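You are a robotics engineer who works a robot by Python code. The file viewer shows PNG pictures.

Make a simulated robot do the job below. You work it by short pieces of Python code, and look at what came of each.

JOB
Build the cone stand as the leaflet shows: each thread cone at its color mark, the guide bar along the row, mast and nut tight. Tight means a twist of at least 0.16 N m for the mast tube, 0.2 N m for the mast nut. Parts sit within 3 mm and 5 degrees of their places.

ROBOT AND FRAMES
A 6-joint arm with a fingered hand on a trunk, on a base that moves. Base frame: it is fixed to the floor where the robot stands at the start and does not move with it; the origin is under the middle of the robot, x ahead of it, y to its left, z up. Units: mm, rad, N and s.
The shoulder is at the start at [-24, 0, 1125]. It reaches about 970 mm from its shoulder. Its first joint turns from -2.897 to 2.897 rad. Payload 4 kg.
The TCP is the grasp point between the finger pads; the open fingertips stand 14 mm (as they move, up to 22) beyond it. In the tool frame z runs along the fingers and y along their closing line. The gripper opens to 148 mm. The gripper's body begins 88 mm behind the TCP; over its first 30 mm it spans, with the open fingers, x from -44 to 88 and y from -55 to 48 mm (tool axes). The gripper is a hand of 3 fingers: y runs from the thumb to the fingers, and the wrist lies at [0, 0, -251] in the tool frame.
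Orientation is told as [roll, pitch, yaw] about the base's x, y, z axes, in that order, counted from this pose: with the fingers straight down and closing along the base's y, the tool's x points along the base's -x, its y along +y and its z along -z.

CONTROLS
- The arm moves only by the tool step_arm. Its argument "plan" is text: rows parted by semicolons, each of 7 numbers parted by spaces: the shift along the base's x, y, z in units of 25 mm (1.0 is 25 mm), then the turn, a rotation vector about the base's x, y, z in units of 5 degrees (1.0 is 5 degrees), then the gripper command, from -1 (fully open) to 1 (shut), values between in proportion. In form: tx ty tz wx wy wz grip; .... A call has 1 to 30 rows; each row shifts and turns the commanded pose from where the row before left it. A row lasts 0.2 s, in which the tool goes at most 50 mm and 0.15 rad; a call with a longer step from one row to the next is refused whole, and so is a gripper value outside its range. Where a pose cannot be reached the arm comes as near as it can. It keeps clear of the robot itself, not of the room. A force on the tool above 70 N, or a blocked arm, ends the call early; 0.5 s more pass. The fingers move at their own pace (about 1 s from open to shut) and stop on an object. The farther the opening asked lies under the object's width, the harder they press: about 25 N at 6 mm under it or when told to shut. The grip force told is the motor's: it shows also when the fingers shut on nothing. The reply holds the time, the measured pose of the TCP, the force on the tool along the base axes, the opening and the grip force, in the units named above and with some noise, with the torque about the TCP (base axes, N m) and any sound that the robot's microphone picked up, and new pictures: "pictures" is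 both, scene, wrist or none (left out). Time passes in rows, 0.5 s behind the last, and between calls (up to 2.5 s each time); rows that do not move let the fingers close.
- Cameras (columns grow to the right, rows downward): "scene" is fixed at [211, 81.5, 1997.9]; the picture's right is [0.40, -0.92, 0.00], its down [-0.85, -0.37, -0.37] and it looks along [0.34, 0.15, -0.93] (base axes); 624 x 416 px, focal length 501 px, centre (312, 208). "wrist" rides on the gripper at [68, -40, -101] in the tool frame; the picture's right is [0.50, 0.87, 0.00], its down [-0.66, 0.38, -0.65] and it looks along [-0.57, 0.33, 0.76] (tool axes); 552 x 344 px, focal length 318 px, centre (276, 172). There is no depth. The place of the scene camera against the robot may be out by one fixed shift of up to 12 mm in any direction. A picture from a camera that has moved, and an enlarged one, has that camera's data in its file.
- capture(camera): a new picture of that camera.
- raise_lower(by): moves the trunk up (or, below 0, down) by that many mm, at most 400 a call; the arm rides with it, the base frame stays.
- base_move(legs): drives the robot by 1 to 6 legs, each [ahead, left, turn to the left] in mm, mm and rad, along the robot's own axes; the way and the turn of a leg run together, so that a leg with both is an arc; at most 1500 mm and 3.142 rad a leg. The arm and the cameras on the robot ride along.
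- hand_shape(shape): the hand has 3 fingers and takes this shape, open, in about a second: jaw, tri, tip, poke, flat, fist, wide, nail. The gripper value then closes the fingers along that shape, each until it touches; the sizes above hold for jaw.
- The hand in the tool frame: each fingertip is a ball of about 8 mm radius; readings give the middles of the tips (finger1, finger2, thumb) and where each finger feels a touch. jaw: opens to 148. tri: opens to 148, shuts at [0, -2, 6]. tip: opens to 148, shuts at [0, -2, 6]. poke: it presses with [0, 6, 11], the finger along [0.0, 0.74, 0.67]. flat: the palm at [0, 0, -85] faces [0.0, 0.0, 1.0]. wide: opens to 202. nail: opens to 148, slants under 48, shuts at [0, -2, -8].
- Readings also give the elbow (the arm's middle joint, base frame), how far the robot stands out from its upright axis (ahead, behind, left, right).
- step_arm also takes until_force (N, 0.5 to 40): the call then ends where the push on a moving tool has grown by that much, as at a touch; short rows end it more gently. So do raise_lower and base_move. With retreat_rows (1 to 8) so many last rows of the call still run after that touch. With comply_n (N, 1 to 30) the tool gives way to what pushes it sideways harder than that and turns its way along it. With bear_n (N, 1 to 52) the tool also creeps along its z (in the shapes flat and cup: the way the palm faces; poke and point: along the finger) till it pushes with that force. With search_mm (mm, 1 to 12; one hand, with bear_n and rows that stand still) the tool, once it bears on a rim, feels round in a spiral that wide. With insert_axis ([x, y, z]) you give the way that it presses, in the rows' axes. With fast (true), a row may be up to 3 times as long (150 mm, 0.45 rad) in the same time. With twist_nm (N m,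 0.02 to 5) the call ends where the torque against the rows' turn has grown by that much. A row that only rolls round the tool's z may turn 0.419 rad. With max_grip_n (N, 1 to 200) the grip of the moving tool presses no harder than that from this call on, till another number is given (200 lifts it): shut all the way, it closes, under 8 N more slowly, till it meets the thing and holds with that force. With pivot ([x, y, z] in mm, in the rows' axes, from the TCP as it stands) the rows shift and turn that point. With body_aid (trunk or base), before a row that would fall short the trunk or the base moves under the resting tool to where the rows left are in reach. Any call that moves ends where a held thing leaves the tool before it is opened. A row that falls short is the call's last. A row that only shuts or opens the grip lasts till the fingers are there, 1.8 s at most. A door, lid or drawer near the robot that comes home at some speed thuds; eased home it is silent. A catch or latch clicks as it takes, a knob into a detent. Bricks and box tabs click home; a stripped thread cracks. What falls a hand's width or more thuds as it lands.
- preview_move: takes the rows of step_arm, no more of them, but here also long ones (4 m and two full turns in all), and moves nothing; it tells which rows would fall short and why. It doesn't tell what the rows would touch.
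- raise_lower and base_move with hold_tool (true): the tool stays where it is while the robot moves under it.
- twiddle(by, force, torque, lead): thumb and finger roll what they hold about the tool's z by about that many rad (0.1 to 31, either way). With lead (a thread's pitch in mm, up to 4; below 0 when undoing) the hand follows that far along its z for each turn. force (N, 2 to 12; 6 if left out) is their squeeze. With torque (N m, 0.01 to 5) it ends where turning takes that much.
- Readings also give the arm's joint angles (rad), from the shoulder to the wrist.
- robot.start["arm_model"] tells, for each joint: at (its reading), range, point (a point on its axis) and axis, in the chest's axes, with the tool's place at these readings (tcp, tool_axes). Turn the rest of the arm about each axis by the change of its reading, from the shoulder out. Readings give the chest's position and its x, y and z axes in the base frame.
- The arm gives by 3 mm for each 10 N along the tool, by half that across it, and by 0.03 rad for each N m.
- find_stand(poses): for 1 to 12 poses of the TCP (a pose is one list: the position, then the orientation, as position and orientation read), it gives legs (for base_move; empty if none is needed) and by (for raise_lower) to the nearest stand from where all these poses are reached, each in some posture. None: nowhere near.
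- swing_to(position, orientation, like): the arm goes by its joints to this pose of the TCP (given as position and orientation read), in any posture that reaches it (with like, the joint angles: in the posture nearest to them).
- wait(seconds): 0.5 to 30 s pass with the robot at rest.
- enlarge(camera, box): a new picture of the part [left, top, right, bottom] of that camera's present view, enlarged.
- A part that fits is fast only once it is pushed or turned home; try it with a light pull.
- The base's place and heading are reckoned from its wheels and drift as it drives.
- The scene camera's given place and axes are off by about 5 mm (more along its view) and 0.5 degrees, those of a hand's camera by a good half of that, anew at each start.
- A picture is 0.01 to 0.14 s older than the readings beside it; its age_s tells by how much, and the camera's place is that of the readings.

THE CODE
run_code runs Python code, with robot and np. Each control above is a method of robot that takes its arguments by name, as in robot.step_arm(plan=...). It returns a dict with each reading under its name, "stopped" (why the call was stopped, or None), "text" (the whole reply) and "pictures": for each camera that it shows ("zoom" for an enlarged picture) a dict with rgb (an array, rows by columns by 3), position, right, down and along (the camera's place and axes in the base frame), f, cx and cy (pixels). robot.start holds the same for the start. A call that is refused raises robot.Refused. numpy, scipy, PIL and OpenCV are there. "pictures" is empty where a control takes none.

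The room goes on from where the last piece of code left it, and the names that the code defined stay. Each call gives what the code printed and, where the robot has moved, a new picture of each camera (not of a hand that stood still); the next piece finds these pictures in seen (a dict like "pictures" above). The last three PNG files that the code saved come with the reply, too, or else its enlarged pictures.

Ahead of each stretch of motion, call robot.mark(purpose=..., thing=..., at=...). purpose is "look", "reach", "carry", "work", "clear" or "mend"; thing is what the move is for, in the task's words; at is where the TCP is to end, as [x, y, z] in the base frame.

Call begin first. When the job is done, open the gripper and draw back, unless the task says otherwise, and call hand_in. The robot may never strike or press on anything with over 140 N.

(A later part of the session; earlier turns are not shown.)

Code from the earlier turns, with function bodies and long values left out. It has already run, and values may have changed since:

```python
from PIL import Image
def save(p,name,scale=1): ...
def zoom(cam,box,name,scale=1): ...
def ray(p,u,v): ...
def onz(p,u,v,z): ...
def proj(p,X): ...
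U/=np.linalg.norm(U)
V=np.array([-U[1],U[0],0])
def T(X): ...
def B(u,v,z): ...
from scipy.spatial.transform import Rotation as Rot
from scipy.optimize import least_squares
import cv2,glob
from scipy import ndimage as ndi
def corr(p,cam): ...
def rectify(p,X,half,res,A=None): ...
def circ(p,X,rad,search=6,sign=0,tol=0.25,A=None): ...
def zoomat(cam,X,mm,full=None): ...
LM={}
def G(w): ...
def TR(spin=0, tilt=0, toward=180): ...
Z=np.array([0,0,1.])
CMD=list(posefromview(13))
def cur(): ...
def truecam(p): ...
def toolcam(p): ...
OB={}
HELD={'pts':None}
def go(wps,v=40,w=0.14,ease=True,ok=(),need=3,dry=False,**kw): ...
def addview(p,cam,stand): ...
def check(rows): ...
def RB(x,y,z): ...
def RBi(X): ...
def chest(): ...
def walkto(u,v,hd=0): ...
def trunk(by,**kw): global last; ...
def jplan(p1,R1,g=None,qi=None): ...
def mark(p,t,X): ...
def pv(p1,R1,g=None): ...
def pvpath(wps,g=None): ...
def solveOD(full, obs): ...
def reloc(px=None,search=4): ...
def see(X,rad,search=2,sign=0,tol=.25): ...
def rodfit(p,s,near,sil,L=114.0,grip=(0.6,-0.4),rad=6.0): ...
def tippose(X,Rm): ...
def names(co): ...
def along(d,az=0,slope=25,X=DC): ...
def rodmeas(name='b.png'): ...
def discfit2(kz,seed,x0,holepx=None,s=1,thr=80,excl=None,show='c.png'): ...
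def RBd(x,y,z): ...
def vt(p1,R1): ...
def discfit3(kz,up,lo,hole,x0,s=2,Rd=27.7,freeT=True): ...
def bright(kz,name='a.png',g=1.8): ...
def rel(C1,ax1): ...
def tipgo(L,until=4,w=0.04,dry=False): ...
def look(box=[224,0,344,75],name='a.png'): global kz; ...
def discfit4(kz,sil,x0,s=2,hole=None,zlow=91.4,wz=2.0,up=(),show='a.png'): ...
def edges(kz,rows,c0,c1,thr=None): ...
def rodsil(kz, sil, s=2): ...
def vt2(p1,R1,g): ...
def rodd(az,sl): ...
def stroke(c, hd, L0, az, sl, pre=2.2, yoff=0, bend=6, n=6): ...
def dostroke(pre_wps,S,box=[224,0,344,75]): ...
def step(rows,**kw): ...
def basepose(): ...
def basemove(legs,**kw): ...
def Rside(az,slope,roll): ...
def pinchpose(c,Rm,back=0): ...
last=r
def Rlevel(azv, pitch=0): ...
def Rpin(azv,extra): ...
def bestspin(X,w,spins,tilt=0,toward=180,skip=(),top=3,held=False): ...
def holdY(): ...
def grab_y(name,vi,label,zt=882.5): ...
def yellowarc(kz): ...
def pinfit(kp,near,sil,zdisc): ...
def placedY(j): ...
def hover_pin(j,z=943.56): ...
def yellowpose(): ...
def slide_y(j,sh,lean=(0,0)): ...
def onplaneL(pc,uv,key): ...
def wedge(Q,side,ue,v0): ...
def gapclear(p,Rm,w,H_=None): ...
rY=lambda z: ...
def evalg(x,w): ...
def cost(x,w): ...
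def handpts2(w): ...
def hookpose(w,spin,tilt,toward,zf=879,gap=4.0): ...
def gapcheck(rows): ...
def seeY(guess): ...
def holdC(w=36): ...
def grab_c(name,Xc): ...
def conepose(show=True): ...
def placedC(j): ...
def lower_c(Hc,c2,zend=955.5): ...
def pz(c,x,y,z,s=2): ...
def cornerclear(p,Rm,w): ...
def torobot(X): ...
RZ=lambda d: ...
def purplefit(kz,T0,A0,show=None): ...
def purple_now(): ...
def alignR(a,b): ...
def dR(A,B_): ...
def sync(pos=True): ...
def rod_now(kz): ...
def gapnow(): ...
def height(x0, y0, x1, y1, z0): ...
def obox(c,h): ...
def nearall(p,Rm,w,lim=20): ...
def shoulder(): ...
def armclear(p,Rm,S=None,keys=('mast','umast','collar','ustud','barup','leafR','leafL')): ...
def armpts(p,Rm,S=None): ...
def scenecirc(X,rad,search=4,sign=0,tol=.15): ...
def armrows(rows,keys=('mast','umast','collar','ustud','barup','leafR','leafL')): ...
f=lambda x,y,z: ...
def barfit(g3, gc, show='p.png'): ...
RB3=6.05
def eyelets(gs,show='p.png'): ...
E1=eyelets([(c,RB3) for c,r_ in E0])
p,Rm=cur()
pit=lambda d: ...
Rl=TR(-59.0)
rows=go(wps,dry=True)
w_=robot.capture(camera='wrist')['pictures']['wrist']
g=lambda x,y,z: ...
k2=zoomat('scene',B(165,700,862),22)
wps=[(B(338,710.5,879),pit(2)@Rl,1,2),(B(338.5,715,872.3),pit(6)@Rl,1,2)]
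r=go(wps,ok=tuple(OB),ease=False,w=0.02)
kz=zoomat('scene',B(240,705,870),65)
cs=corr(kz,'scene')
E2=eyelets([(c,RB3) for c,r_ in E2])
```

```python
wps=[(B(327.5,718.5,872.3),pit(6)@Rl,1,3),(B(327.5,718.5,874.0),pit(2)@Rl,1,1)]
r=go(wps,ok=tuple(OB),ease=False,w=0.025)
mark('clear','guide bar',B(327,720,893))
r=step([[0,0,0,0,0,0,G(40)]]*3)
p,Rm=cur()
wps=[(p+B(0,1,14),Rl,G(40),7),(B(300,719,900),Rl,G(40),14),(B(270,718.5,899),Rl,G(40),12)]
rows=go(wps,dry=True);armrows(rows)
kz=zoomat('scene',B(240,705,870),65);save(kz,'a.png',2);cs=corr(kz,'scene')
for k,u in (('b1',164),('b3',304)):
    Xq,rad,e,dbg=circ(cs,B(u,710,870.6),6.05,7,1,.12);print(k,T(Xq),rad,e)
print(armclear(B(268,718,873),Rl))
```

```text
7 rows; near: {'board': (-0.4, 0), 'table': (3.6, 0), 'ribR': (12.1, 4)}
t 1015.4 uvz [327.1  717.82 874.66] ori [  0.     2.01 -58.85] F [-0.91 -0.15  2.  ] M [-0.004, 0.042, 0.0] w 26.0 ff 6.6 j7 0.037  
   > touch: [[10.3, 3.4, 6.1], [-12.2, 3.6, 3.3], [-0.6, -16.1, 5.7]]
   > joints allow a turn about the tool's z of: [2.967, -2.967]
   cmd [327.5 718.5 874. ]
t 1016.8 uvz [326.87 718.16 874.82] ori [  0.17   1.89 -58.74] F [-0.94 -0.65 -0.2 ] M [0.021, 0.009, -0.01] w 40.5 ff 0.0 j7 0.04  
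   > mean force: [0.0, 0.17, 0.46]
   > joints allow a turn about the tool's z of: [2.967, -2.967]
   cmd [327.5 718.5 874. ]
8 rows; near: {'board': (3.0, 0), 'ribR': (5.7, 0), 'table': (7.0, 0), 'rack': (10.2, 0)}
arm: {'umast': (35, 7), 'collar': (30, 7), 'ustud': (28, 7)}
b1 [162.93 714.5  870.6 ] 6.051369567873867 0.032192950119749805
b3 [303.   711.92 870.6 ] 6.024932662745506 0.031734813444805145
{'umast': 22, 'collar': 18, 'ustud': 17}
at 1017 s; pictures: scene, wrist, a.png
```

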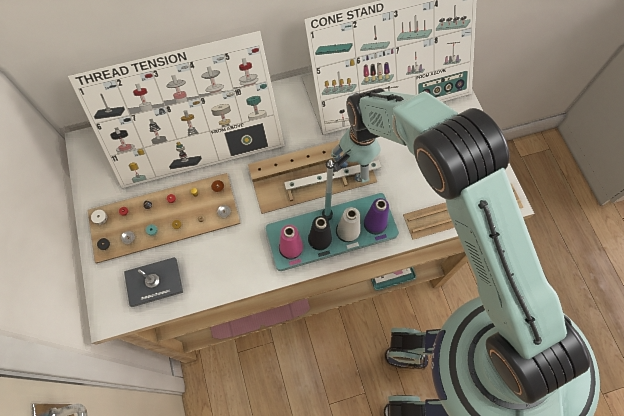

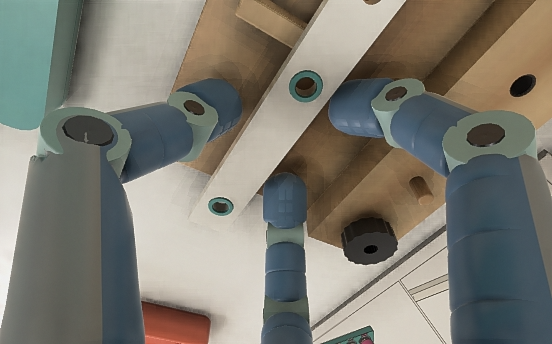

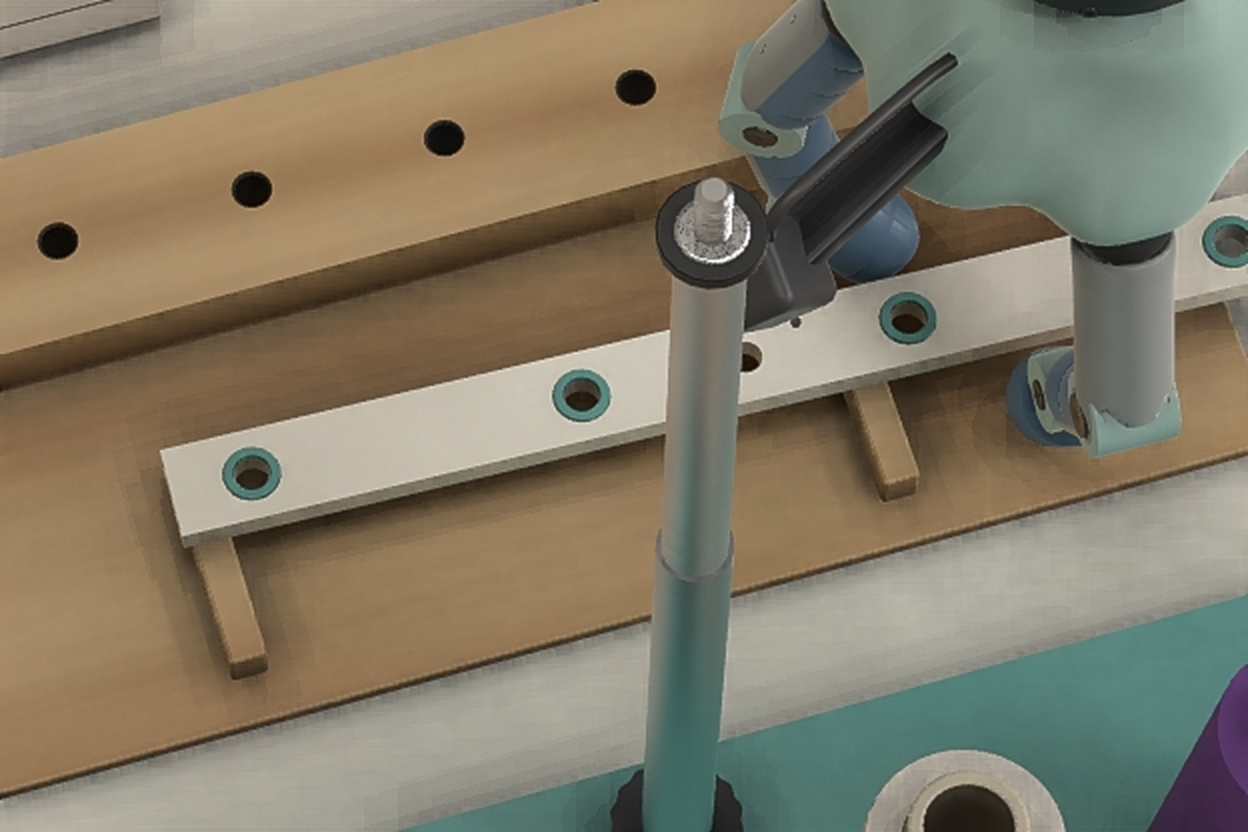

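```python
Rl2=TR(-61.0)
wps=[(p+B(0,1,14),Rl,G(40),7),(B(300,719.5,899),Rl2,G(40),14),(B(268,719.6,897),Rl2,G(40),12)]
mark('reach','guide bar',B(268,719.6,871.8))
r=go(wps,ok=('board',));sync()
Xbc,rad,e,dbg=see(B(268,712.6,869.6),3.55,4,1,.1);print('bc',T(Xbc),rad,e)
Xb3,rad,e,dbg=see(B(303,711.9,870.6),6.05,4,1,.1);print('b3',T(Xb3),rad,e)
Xb2,rad,e,dbg=see(B(233,713.2,870.6),6.05,4,1,.1);print('b2',T(Xb2),rad,e)
print(dR(CMD[1],TR(0)))
w_=robot.capture(camera='wrist')['pictures']['wrist'];save(w_,'a.png',2)
```

```text
8 rows; near: {'board': (3.1, 0), 'ribR': (5.8, 0), 'table': (7.1, 0), 'rack': (10.2, 0)}
t 1018.8 uvz [267.22 719.43 895.68] ori [ -0.06  -0.46 -60.69] F [ 0.24  0.45 -0.1 ] M [0.0, 0.0, 0.0] w 40.5 ff 0.1 j7 0.267  
   > joints allow a turn about the tool's z of: [2.618, -3.142]
   cmd [268.  719.6 897. ]
bc [268.73 712.94 869.6 ] 3.5993180911147395 0.010023311293010007
b3 [303.45 712.08 870.6 ] 6.165696658111636 0.05468775643046544
b2 [233.09 713.34 870.6 ] 6.075391704466135 0.016476237814256244
[  0.15  -0.33 -61.16]
at 1019 s; pictures: scene, wrist, a.png
```

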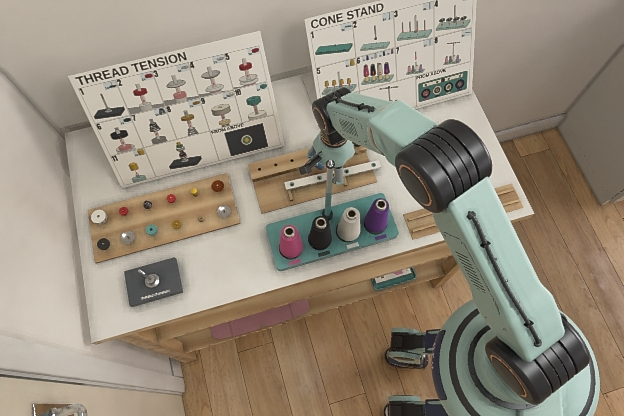

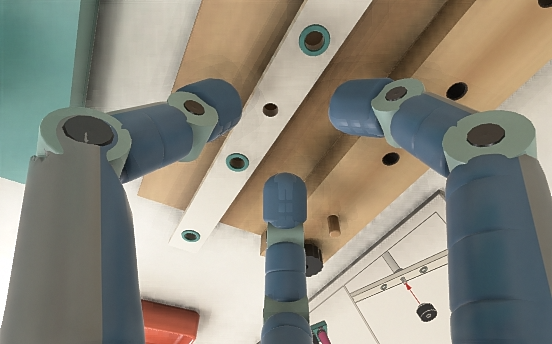

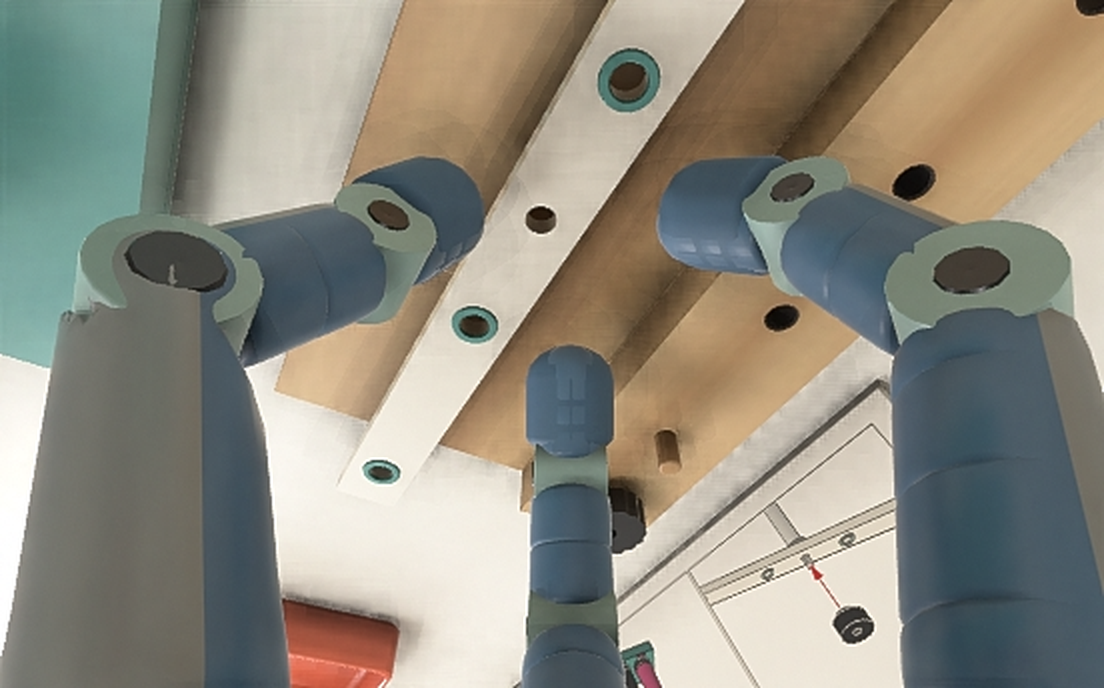

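```python
q=B(268.2,719.3,0)
r=go([(q+Z*882,Rl2,G(40),7),(q+Z*872.0,Rl2,G(40),3.5)],until_force=2.5,ok=tuple(OB),ease=False)
if not r['stopped']:
    r=step([[0,0,0,0,0,0,1]]*4,max_grip_n=9);print(r['fingertips'])
    p,Rm=cur();G3=[(Rm.T@(Xb2-p),RB3),(Rm.T@(Xbc-p),3.55),(Rm.T@(Xb3-p),RB3)]
    w_=robot.capture(camera='wrist')['pictures']['wrist'];save(w_,'a.png',2)
    E3=eyelets(G3)
```

```text
5 rows; near: {'board': (0.0, 4), 'ribR': (3.4, 4), 'table': (4.0, 4), 'rack': (6.5, 4)}
t 1020.3 uvz [268.68 719.72 873.42] ori [  0.06   0.   -60.57] F [ 0.04 -0.42  0.7 ] M [-0.018, -0.037, 0.01] w 40.5 ff 0.1 j7 0.244  
   > joints allow a turn about the tool's z of: [2.618, -3.142]
   cmd [268.2 719.3 872. ]
t 1022.0 uvz [268.6  719.8  873.38] ori [  0.06   0.   -60.57] F [ 0.3   0.67 -0.3 ] M [0.035, 0.01, 0.0] w 24.0 ff 9.6 j7 0.244  
   > mean force: [0.23, 0.07, 0.13]
   > touch: [[9.9, 1.6, 3.7], [-8.6, 1.9, 4.1], [-0.2, -17.7, 5.0]]
   > joints allow a turn about the tool's z of: [2.618, -3.142]
   cmd [268.2 719.3 872. ]
[[9.6, 8.5, 3.8], [-7.9, 8.2, 3.9], [0.0, -23.2, 5.9]]
[36.54 -8.79  1.4 ] 6.181 0.055
[ 0.75 -7.55  2.4 ] 3.668 0.077
[-33.39  -7.47   1.4 ] 5.704 0.04
at 1022 s; pictures: scene, wrist, a.png, p.png
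```

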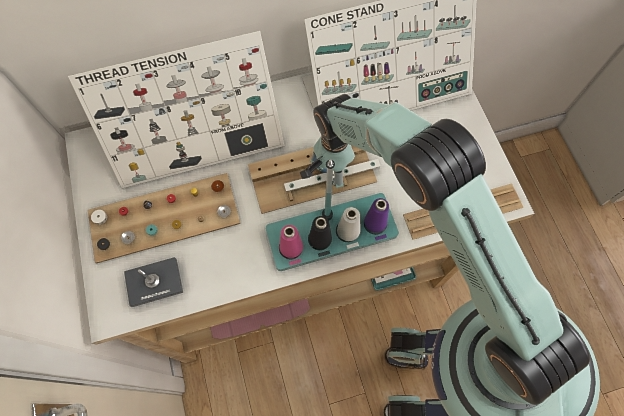

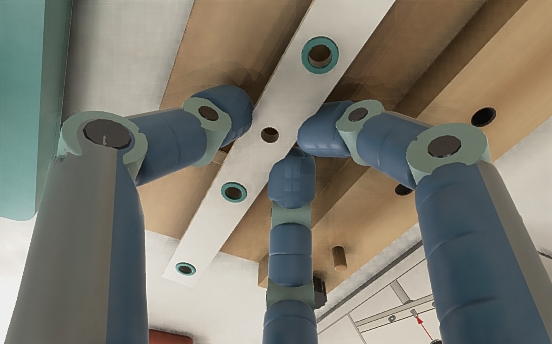

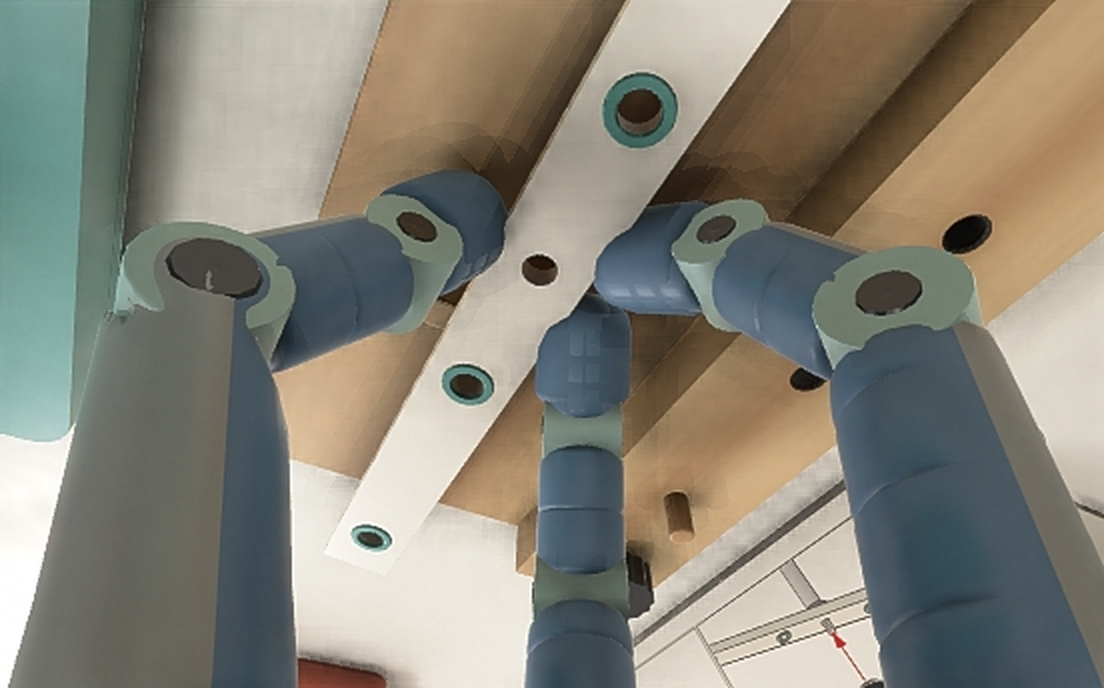

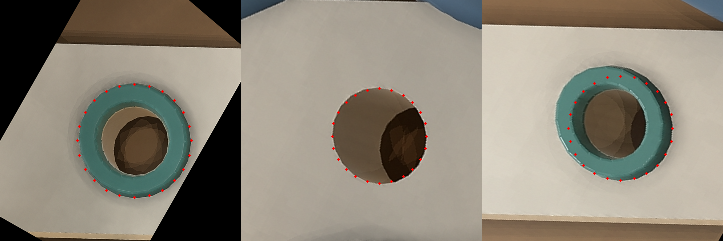

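```python
def tealpts(g_):
    full=toolcam(robot.capture(camera='wrist')['pictures']['wrist']);uv=proj(full,g_);l=int(np.clip(uv[0]-46,0,460));t=int(np.clip(uv[1]-29,0,286))
    zp=robot.enlarge(camera='wrist',box=[l,t,l+92,t+58])['pictures']['zoom'];tc=toolcam(zp);im=ndi.gaussian_filter(np.asarray(zp['rgb']).astype(float),(1,1,0))
    m=(im[...,1]-im[...,0]>16)&(im[...,1]>=im[...,2]-2);lab,n=ndi.label(m);c0=proj(tc,g_)
    ks=[k+1 for k in range(n) if (lab==k+1).sum()>400];k=min(ks,key=lambda k:np.linalg.norm(np.array(ndi.center_of_mass(lab==k))[::-1]-c0))
    m=ndi.binary_fill_holes(lab==k);cs=max(cv2.findContours(m.astype(np.uint8),cv2.RETR_EXTERNAL,cv2.CHAIN_APPROX_NONE)[0],key=len)[::3,0,:]+0.5
    D=np.array([ray(tc,a,b) for a,b in cs]);return (D[:,1] if D.ndim==3 else D),tc['position']
def barpose(x0):
    # x: middle of the bar's top face in the hand's frame, and its turn
    def parts(x):
        Rb_=Rot.from_rotvec(x[3:]).as_matrix();return x[:3],Rb_
    c,Rb_=parts(x0);obs=[(s,)+tealpts(c+Rb_@np.array([s,0,-0.6])) for s in (35,-35,-105)]
    full=toolcam(robot.capture(camera='wrist')['pictures']['wrist']);uv=proj(full,c)
    zp=robot.enlarge(camera='wrist',box=[int(uv[0]-46),int(uv[1]-29),int(uv[0]+46),int(uv[1]+29)])['pictures']['zoom'];tc=toolcam(zp)
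    hc,hr,he,dbg=circ(tc,c,3.55,2.5,1,tol=.12,A=(Rb_[:,0],Rb_[:,1]));o=tc['position'];dh=(hc-o)/np.linalg.norm(hc-o);Image.fromarray(dbg).save('p.png')
    def fn(x):
        c,Rb_=parts(x[:6]);n=Rb_[:,2];out=[]
        for s,D,o in obs:
            ds=[]
            for h in (0.0,-0.55):
                C_=c+Rb_@np.array([s,0,h]);P_=o+D*(((C_-o)@n)/(D@n))[:,None];ds.append(np.linalg.norm(P_-C_,axis=1))
            out.append((np.minimum(*ds)-x[6])/0.1/np.sqrt(len(D)/12))
        d=c-o;out.append((d-dh*(d@dh))/0.05);return np.concatenate(out)
    s=least_squares(fn,np.r_[x0,6.0],loss='soft_l1');c,Rb_=parts(s.x[:6])
    print('bar top middle',c,'roll,pitch,yaw',np.degrees(s.x[3:6]).round(1),'r',s.x[6].round(2),'hole',round(hr,2),'cost',round(s.cost,1));return s.x[:6]
XB=barpose(np.array([0.7,-7.6,2.6,0,0,-0.02]))
c,Rb_=XB[:3],Rot.from_rotvec(XB[3:]).as_matrix()
for t in last['touch']: print('touch in bar frame',Rb_.T@(np.array(t)-c))
for t in last['fingertips']: print('tip in bar frame',Rb_.T@(np.array(t)-c))
```

```text
bar top middle [ 1.86 -8.22  0.47] roll,pitch,yaw [-6.6  0.1 -1.5] r 5.83 hole 3.67 cost 14.3
touch in bar frame [7.77 9.59 4.35]
touch in bar frame [-10.73   9.35   4.74]
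touch in bar frame [-1.81 -9.99  3.4 ]
tip in bar frame [ 7.29 16.42  5.24]
tip in bar frame [-10.2   15.65   5.26]
tip in bar frame [ -1.46 -15.55   3.67]
at 1022 s; pictures: p.png
```

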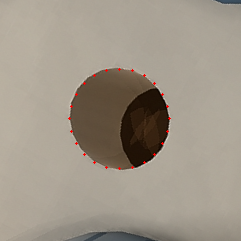

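```python
RBW=TR(-60+0.97);print(T(RBW[:,0]),T(RBW[:,1]))
def handfor(XB,Xw,Rw=None):
    # hand pose that puts the middle of the bar's top face at Xw, level and along the row
    Rh=(RBW if Rw is None else Rw)@Rot.from_rotvec(XB[3:]).as_matrix().T;return Xw-Rh@XB[:3],Rh
HELD['w']=24;HELD['pts']=np.array([np.r_[c+Rb_@np.array([x,y,2.5]),2.5] for x in np.arange(-121,122,5.5) for y in (-7.5,7.5)])
XU=np.r_[LM['stud'][:2],1157.5]
hv,Rh=handfor(XB,XU+B(0,26,31));p,Rm=cur();print(T(hv),dR(Rh,TR(0)))
wps=[(p+Z*10,None,1,5),(p+B(0,0,40),None,1,16),(B(266,716,1040),None,1,34),(B(252,695,1185),Rh,1,34),(B(232,660,1198),Rh,1,22),(hv,Rh,1,12)]
rows=go(wps,dry=True);armrows(rows);print(check(rows))
mark('carry','guide bar',XU+B(0,8,-8))
r=go(wps,ok=('board','ribR','ribL','table'),need=5);print(r['fingertips'])
w_=robot.capture(camera='wrist')['pictures']['wrist'];save(w_,'a.png',2)
XB=barpose(XB)
```

```text
[-1.   -0.02  0.  ] [-0.02  1.    0.  ]
[ 225.23  645.09 1188.03] [ -5.92  -3.55 -60.49]
17 rows; near: {'ribR': (-0.1, 0), 'board': (0.4, 0), 'ribL': (1.4, 0), 'table': (4.4, 0), 'rack': (9.6, 0)}
arm: {'umast': (23, 0), 'collar': (18, 0), 'ustud': (18, 0)}
every row is in reach
17 rows; near: {'ribR': (-0.1, 0), 'board': (0.4, 0), 'ribL': (1.4, 0), 'table': (4.4, 0), 'rack': (9.6, 0)}
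t 1025.9 uvz [ 225.27  645.49 1189.46] ori [ -6.53   0.06 -60.17] F [ 0.68  0.34 -0.4 ] M [0.013, 0.015, 0.0] w 24.8 ff 9.0 j7 0.375  
   > touch: [[10.6, 0.9, 4.4], [-9.8, 2.1, 4.1], [-0.4, -19.7, 4.2]]
   > joints allow a turn about the tool's z of: [2.618, -3.316]
   cmd [ 225.23  645.09 1188.03]
[[10.6, 6.7, 4.3], [-8.4, 7.7, 3.7], [-1.0, -24.1, 5.1]]
bar top middle [ 1.99 -9.    0.56] roll,pitch,yaw [-6.2 -1.6 -1.1] r 5.85 hole 3.56 cost 14.1
at 1026 s; pictures: scene, wrist, a.png, p.png
```

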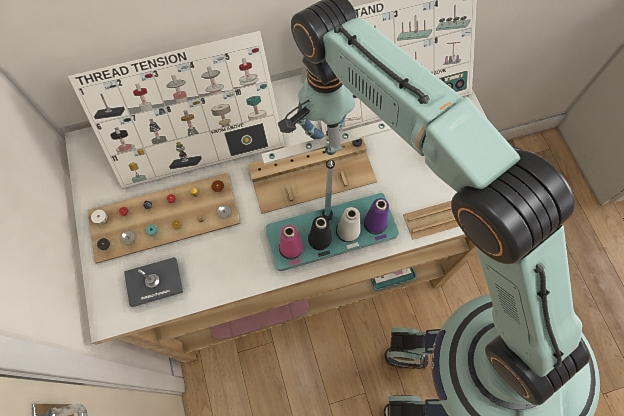

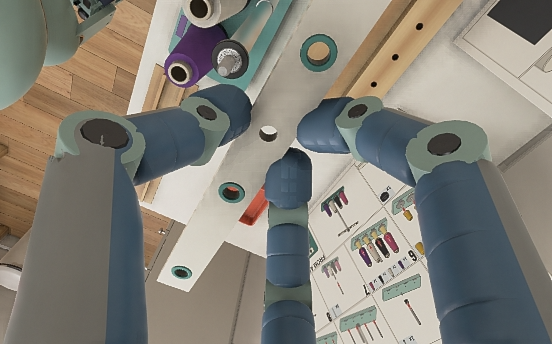

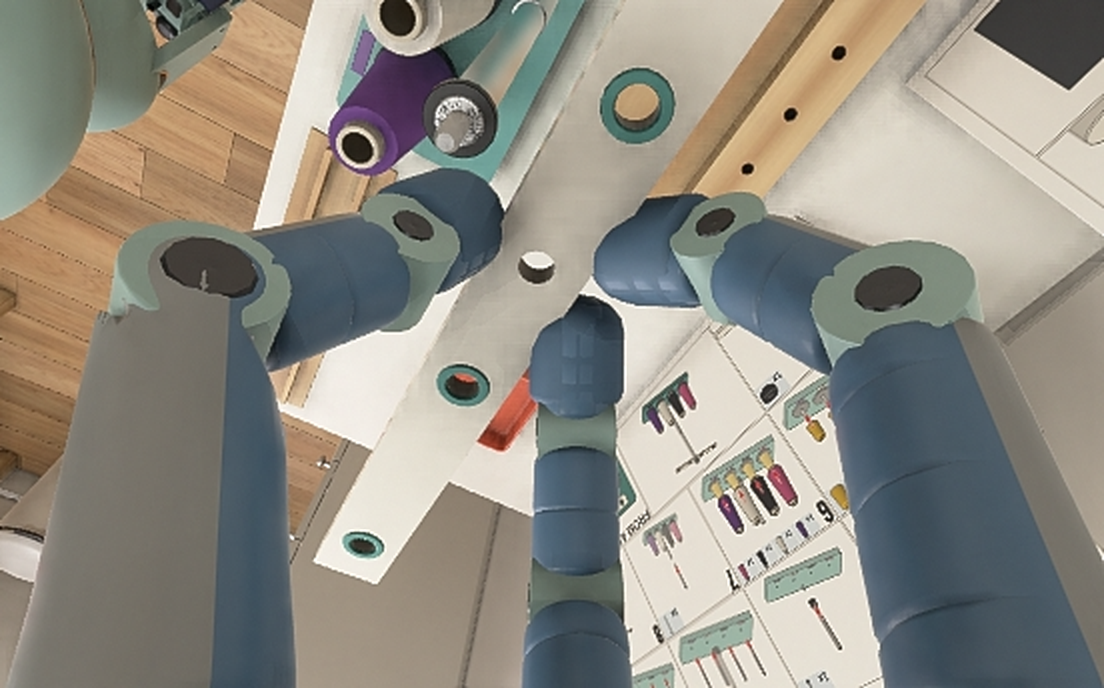

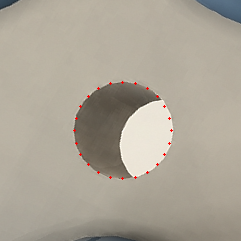

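```python
sync();p,Rm=cur();c,Rb_=XB[:3],Rot.from_rotvec(XB[3:]).as_matrix()
def tri(o1,X1,o2,X2):
    d1=(X1-o1)/np.linalg.norm(X1-o1);d2=(X2-o2)/np.linalg.norm(X2-o2);t=np.linalg.lstsq(np.c_[d1,-d2],o2-o1,rcond=None)[0];a,b=o1+t[0]*d1,o2+t[1]*d2;return (a+b)/2,np.linalg.norm(a-b)
ow=corr(truecam(w_),'wrist')['position'];os_=corr(robot.capture(camera='scene')['pictures']['scene'],'scene')['position'];ims=[]
Xw,rad,e,dbg=see(XU,2.1,3,0,tol=.3);print('stud wrist',T(Xw),rad,e);ims.append(dbg)
Xs,rad,e,dbg=scenecirc(XU,2.1,2.5,0,.3);print('stud scene',T(Xs),rad,e);ims.append(dbg)
X_,g_=tri(ow,Xw,os_,Xs);print('stud tri',T(X_),g_);STW=Xw
Xw,rad,e,dbg=see(XU-Z*13,9,3,1,tol=.1);print('collar wrist',T(Xw),rad,e);ims.append(dbg)
for s in (105,35,-35,-105):
    Xw=p+Rm@(c+Rb_@np.array([s,0,-0.55]));Xs,rad,e,dbg=scenecirc(Xw,5.9,4,1,.15);ims.append(dbg)
    X_,g_=tri(ow,Xw,os_,Xs);print(s,'wrist',T(Xw),'scene',T(Xs),round(rad,2),round(e,3),'tri',T(X_),round(g_,2))
print('hole',T(p+Rm@c),'bar axes',T(Rm@Rb_[:,0])*100,T(Rm@Rb_[:,2])*100)
Image.fromarray(np.hstack(ims)).save('p.png')
kz=zoomat('scene',XU+B(0,15,15),70);save(kz,'a.png',2)
```

```text
stud wrist [ 224.6   610.01 1157.5 ] 2.442773921692864 0.023437788171853543
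stud scene [ 222.88  611.32 1157.5 ] 1.9656174122599734 0.02674886499054444
stud tri [ 222.7   610.01 1160.72] 0.8474873448172312
collar wrist [ 223.81  609.65 1144.5 ] 9.412718731811774 0.11807640250446232
105 wrist [ 118.22  635.47 1187.7 ] scene [ 117.91  634.42 1187.7 ] 6.02 0.036 tri [ 117.82  635.49 1186.2 ] 0.58
35 wrist [ 188.19  636.17 1189.55] scene [ 187.77  635.27 1189.55] 6.02 0.035 tri [ 188.32  636.37 1187.79] 0.65
-35 wrist [ 258.16  636.86 1191.39] scene [ 257.64  636.1  1191.39] 6.04 0.035 tri [ 257.83  636.52 1191.38] 0.79
-105 wrist [ 328.13  637.56 1193.24] scene [ 327.56  636.97 1193.24] 6.05 0.049 tri [ 327.64  637.26 1193.34] 0.61
hole [ 223.19  636.51 1189.92] bar axes [-99.96  -1.    -2.64] [  2.64  -0.54 -99.96]
at 1026 s; pictures: p.png, a.png
```

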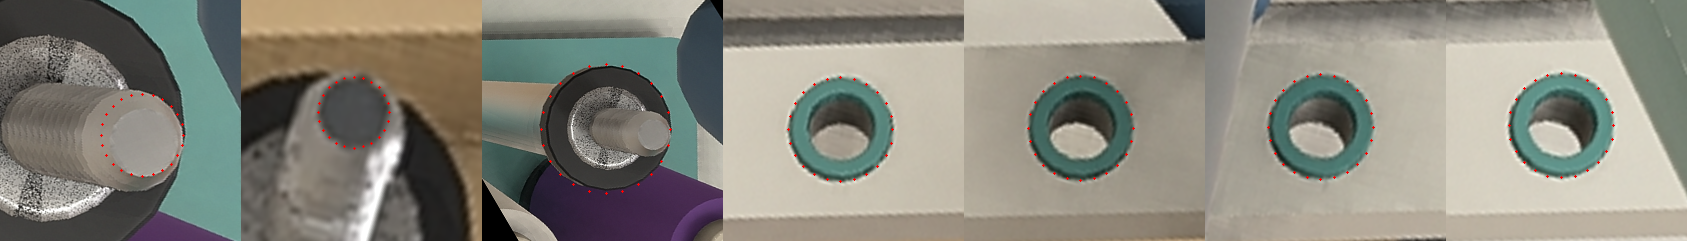

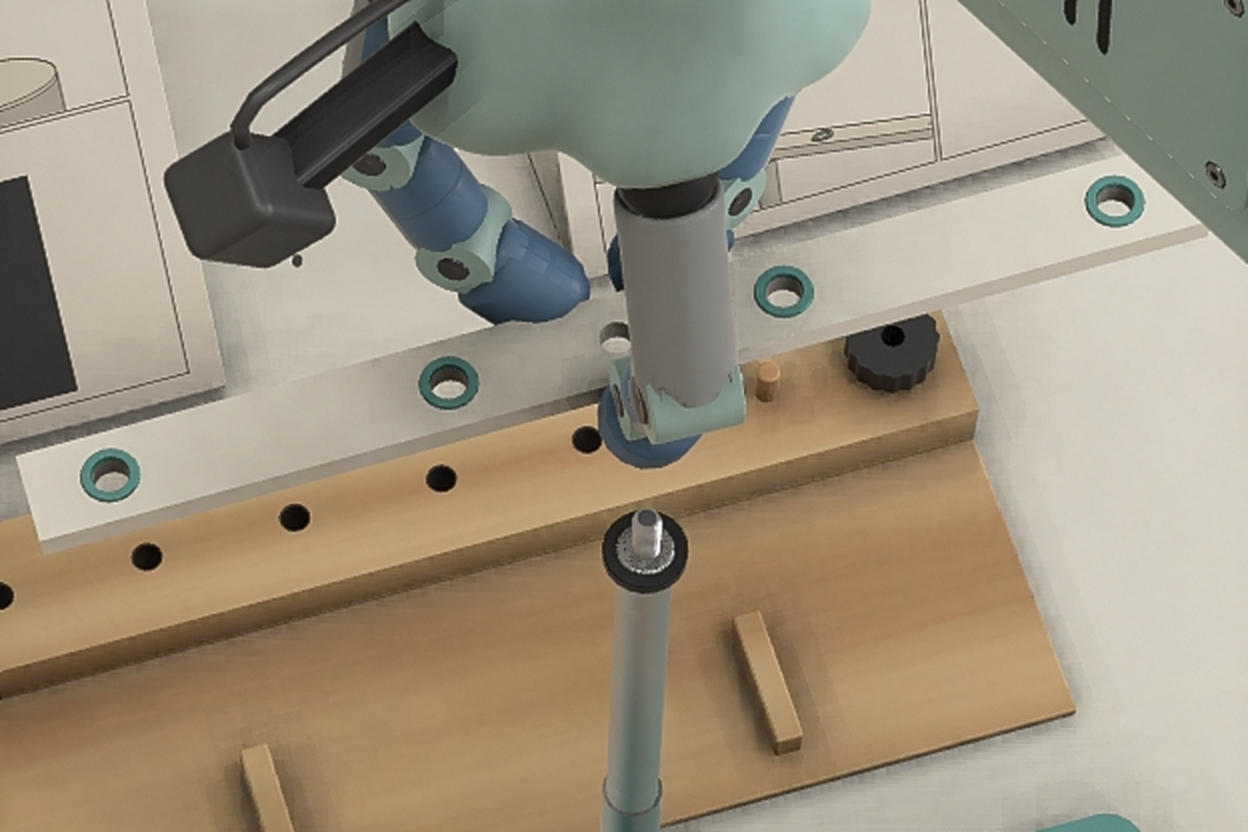

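```python
Xh=p+Rm@c;tgX=Xh+B(0.2,-26.2,0);tgX[2]=1166.5
Rw=RZ(0.4)@RBW
hp,Rh=handfor(XB,tgX,Rw)
r=go([(hp+Z*13+V*5,Rh,1,7),(hp,Rh,1,4)],until_force=2,ok=tuple(OB),ease=False)
XB=barpose(XB);p,Rm=cur();c,Rb_=XB[:3],Rot.from_rotvec(XB[3:]).as_matrix()
full=toolcam(robot.capture(camera='wrist')['pictures']['wrist']);uv=proj(full,c)
kz=zoom('wrist',[int(uv[0]-46),int(uv[1]-39),int(uv[0]+46),int(uv[1]+19)],'a.png',2)
Es=[]
for s in (105,35,-35,-105):
    Xw=p+Rm@(c+Rb_@np.array([s,0,-0.55]));Xs,rad,e,dbg=scenecirc(Xw,5.9,4,1,.15);Es.append(Xs);print(s,T(Xw),T(Xs),round(rad,2),round(e,3))
print('mean',T(np.mean(Es,0)))
ks=zoomat('scene',XU,30);save(ks,'b.png',2)
```

```text
7 rows; near: {'ustud': (0.2, 6), 'collar': (7.5, 6), 'umast': (12.1, 6)}
t 1028.4 uvz [ 226.23  619.75 1165.26] ori [ -6.07   1.49 -59.6 ] F [-0.19 -1.01  1.2 ] M [-0.006, -0.008, 0.02] w 25.0 ff 9.1 j7 0.358 STOP stopped in row 7: the force on the tool changed by as much as was asked; the commanded pose now lies on the row's line, as far along as the tool got
   > touch: [[11.4, 0.9, 4.2], [-9.7, 2.1, 3.8], [-0.4, -19.8, 5.0]]
   > joints allow a turn about the tool's z of: [2.618, -3.316]
   cmd [ 225.33  619.32 1166.03]
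bar top middle [ 1.93 -9.01  0.36] roll,pitch,yaw [-6.1 -1.  -1.1] r 5.85 hole 3.55 cost 12.0
105 [ 118.43  608.46 1168.32] [ 118.95  608.01 1168.32] 6.02 0.029
35 [ 188.42  609.71 1167.59] [ 188.88  609.43 1167.59] 6.02 0.029
-35 [ 258.4   610.96 1166.85] [ 258.82  610.86 1166.85] 6.02 0.039
-105 [ 328.39  612.2  1166.12] [ 328.79  612.26 1166.12] 6.02 0.035
mean [ 223.86  610.14 1167.22]
at 1028 s; pictures: scene, wrist, p.png, a.png, b.png
```

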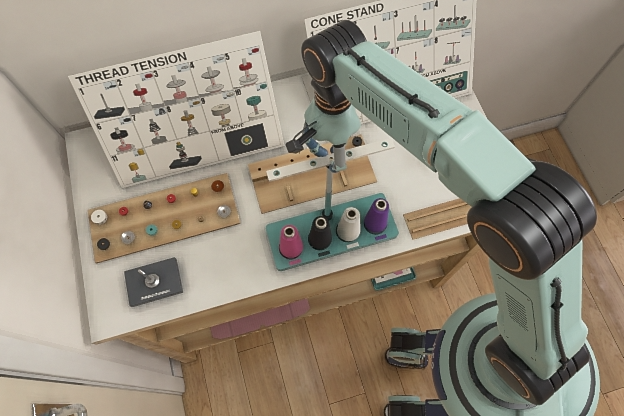

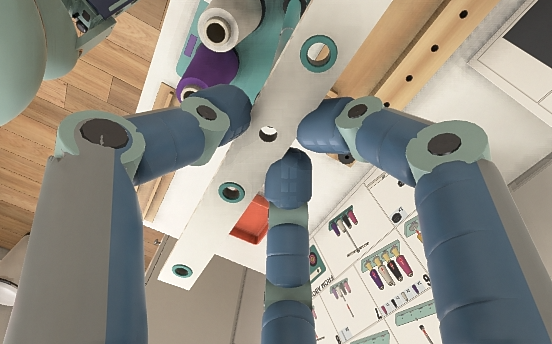

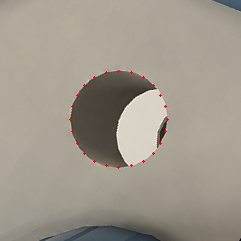

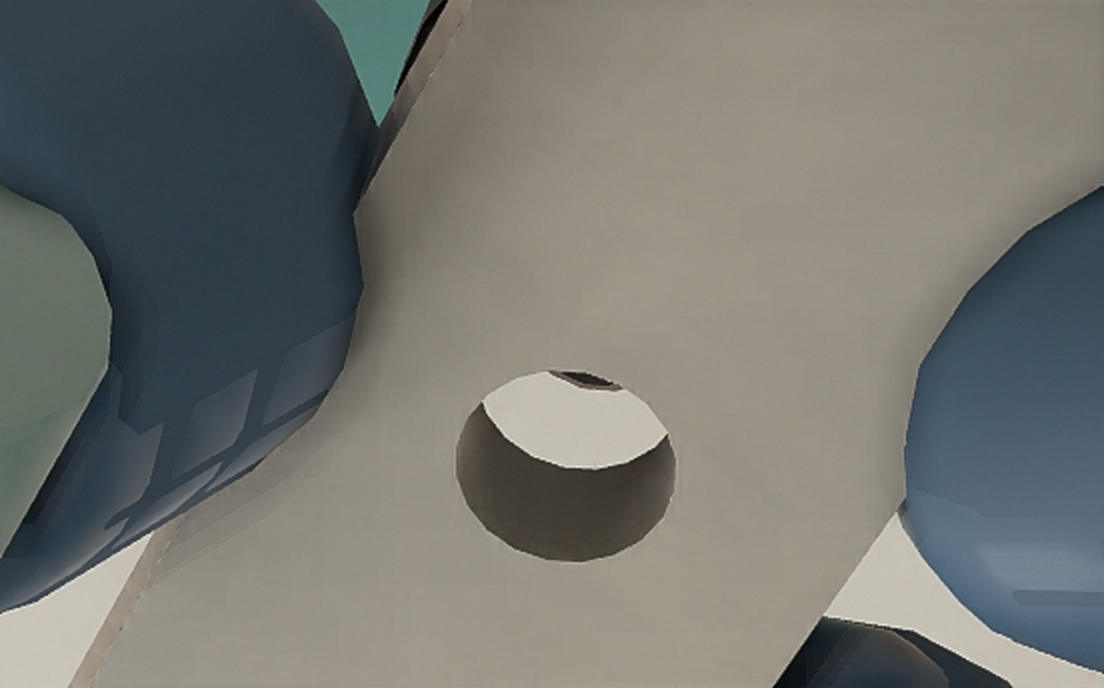

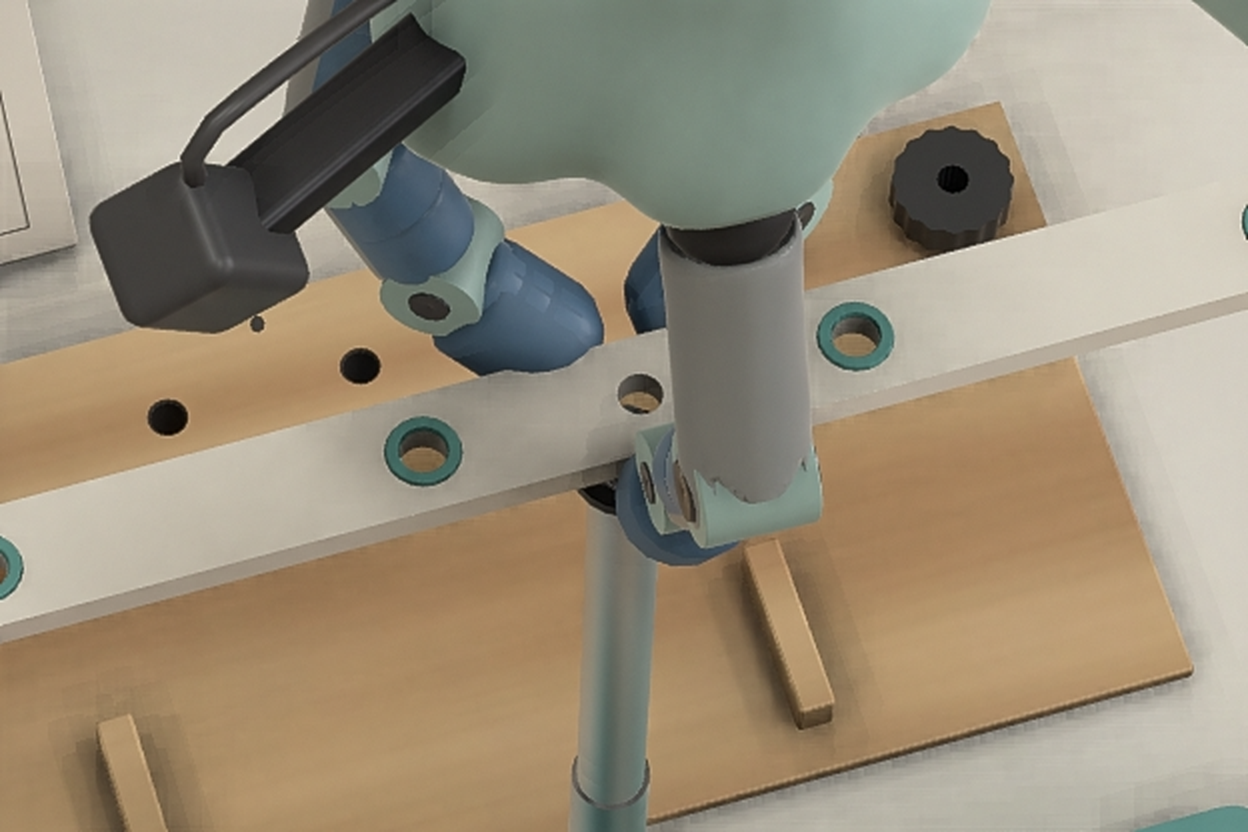

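```python
p,Rm=cur();q=p+B(-0.7,0.1,0)
r=go([(q-Z*1.0,None,1,1.0),(q-Z*8,None,1,1.4),(q-Z*20,None,1,2)],until_force=3,ok=tuple(OB),ease=False)
p,Rm=cur();print('bar top',T(p+Rm@c))
kz=zoom('wrist',[int(uv[0]-56),int(uv[1]-35),int(uv[0]+56),int(uv[1]+35)],'a.png',2)
ks=zoomat('scene',XU,30);save(ks,'b.png',2)
```

```text
13 rows; near: {'collar': (-7.0, 11), 'umast': (-3.8, 12), 'ustud': (-1.0, 3)}
t 1029.8 uvz [ 225.22  619.7  1165.66] ori [ -6.07   1.49 -59.6 ] F [ 0.52 -0.31  1.  ] M [-0.024, 0.033, -0.01] w 25.5 ff 8.9 j7 0.36 STOP stopped in row 4: the force on the tool changed by as much as was asked; the commanded pose now lies on the row's line, as far along as the tool got
   > touch: [[10.9, 0.6, 3.9], [-9.4, 2.2, 4.1], [0.4, -18.5, 5.2]]
   > joints allow a turn about the tool's z of: [2.618, -3.316]
   cmd [ 225.08  619.36 1165.74]
bar top [ 223.15  610.37 1166.38]
at 1030 s; pictures: scene, wrist, a.png, b.png
```

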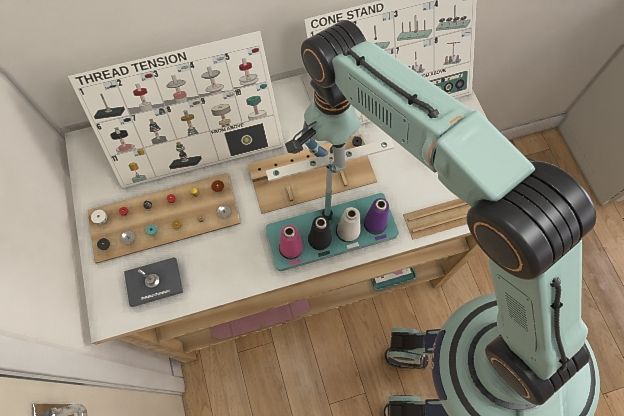

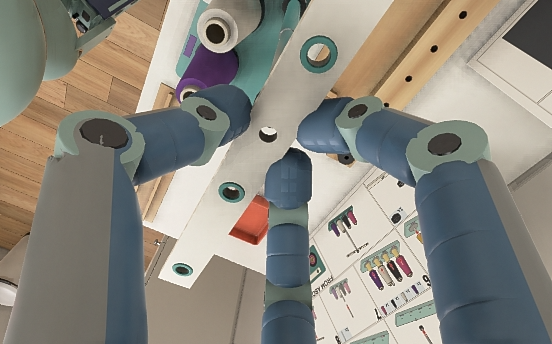

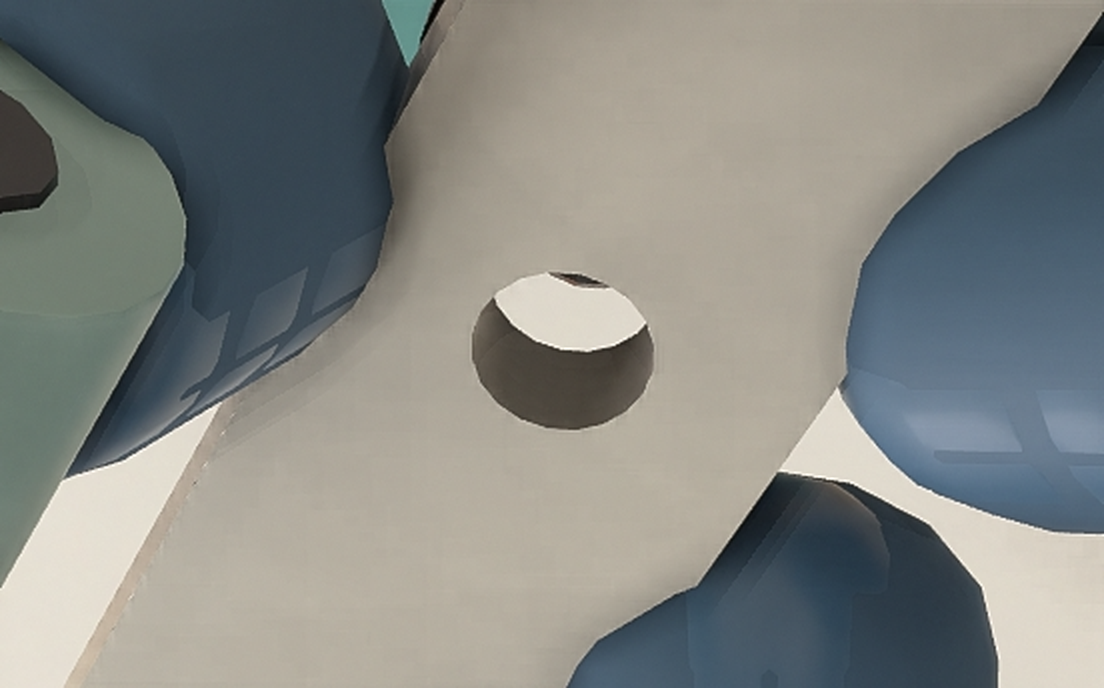

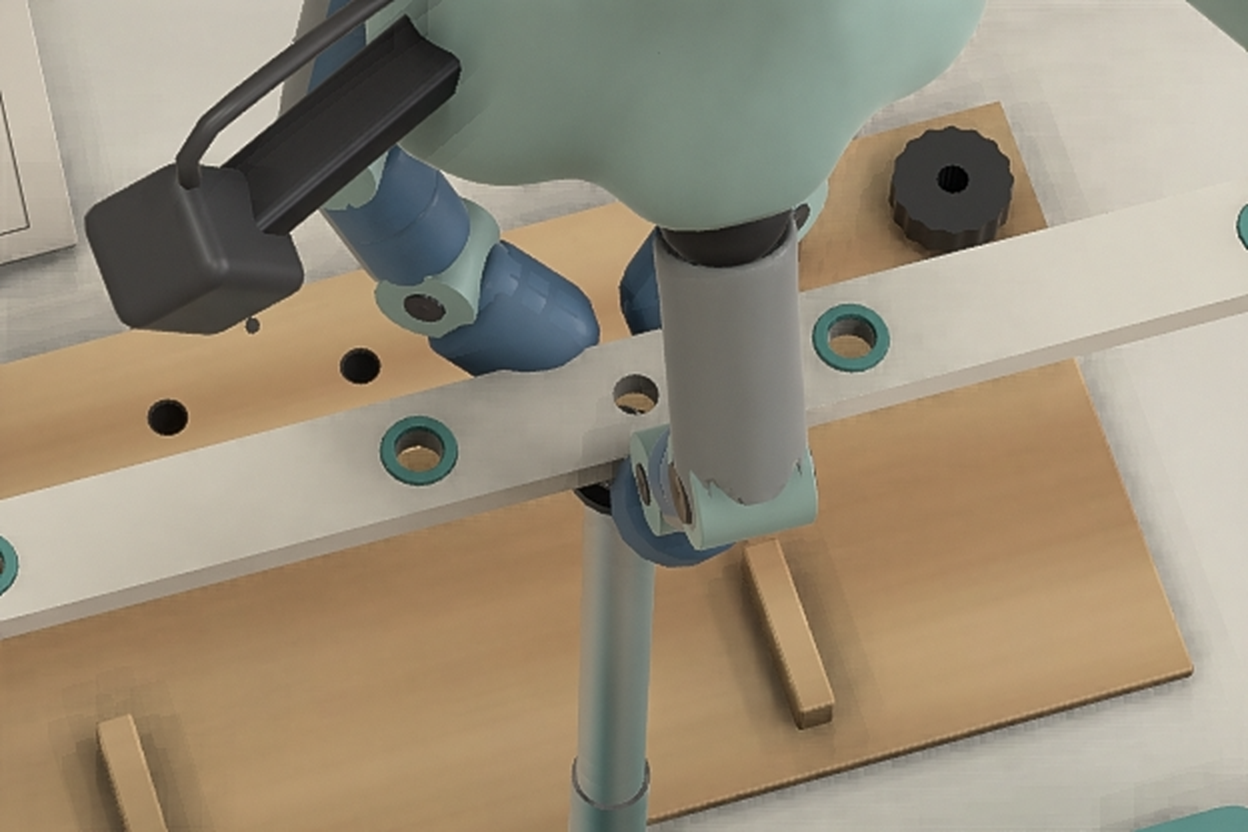

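```python
XB=barpose(XB);p,Rm=cur();c,Rb_=XB[:3],Rot.from_rotvec(XB[3:]).as_matrix()
Xh=p+Rm@c
fs=corr(robot.capture(camera='scene')['pictures']['scene'],'scene');uvs=proj(fs,Xh)
ks=robot.enlarge(camera='scene',box=[int(uvs[0]-12),int(uvs[1]-8),int(uvs[0]+12),int(uvs[1]+8)])['pictures']['zoom'];cs=corr(ks,'scene');print(ks['f'])
Xs,rs_,es,dbs=circ(cs,Xh,3.55,2,1,.1);print('hole scene',T(Xs),rs_,es)
ims,n=rectify(cs,Xs,6,0.02)
kw2=robot.enlarge(camera='wrist',box=[int(uv[0]-30),int(uv[1]-19),int(uv[0]+30),int(uv[1]+19)])['pictures']['zoom'];cw=corr(truecam(kw2),'wrist')
Xw,rw,ew,dbw=circ(cw,Xh,3.55,2,1,.1);print('hole wrist',T(Xw),rw,ew)
imw,n=rectify(cw,Xw,6,0.02)
def stretch(a): a=a.astype(float);return np.clip((a-20)*1.5,0,255).astype(np.uint8)
Image.fromarray(np.hstack([stretch(ims),stretch(imw)])).save('a.png')
for cam,X in ((cs,Xs),(cw,Xw)):
    d=T(cam['position']-X);print('parallax per mm',d[:2]/d[2])
print(robot.wait(seconds=0.5)['text'][:200]) if False else None
```

```text
bar top middle [ 1.91 -9.03  0.09] roll,pitch,yaw [-5.9 -0.3 -1.1] r 5.85 hole 3.55 cost 13.6
8017.9
hole scene [ 223.27  610.48 1166.65] 3.5239192931219976 0.02084671003134614
hole wrist [ 223.12  610.41 1166.65] 3.5321535210652044 0.009757559695981011
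parallax per mm [-0.18 -0.49]
parallax per mm [-0.56 -0.19]
at 1030 s; pictures: p.png, a.png
```

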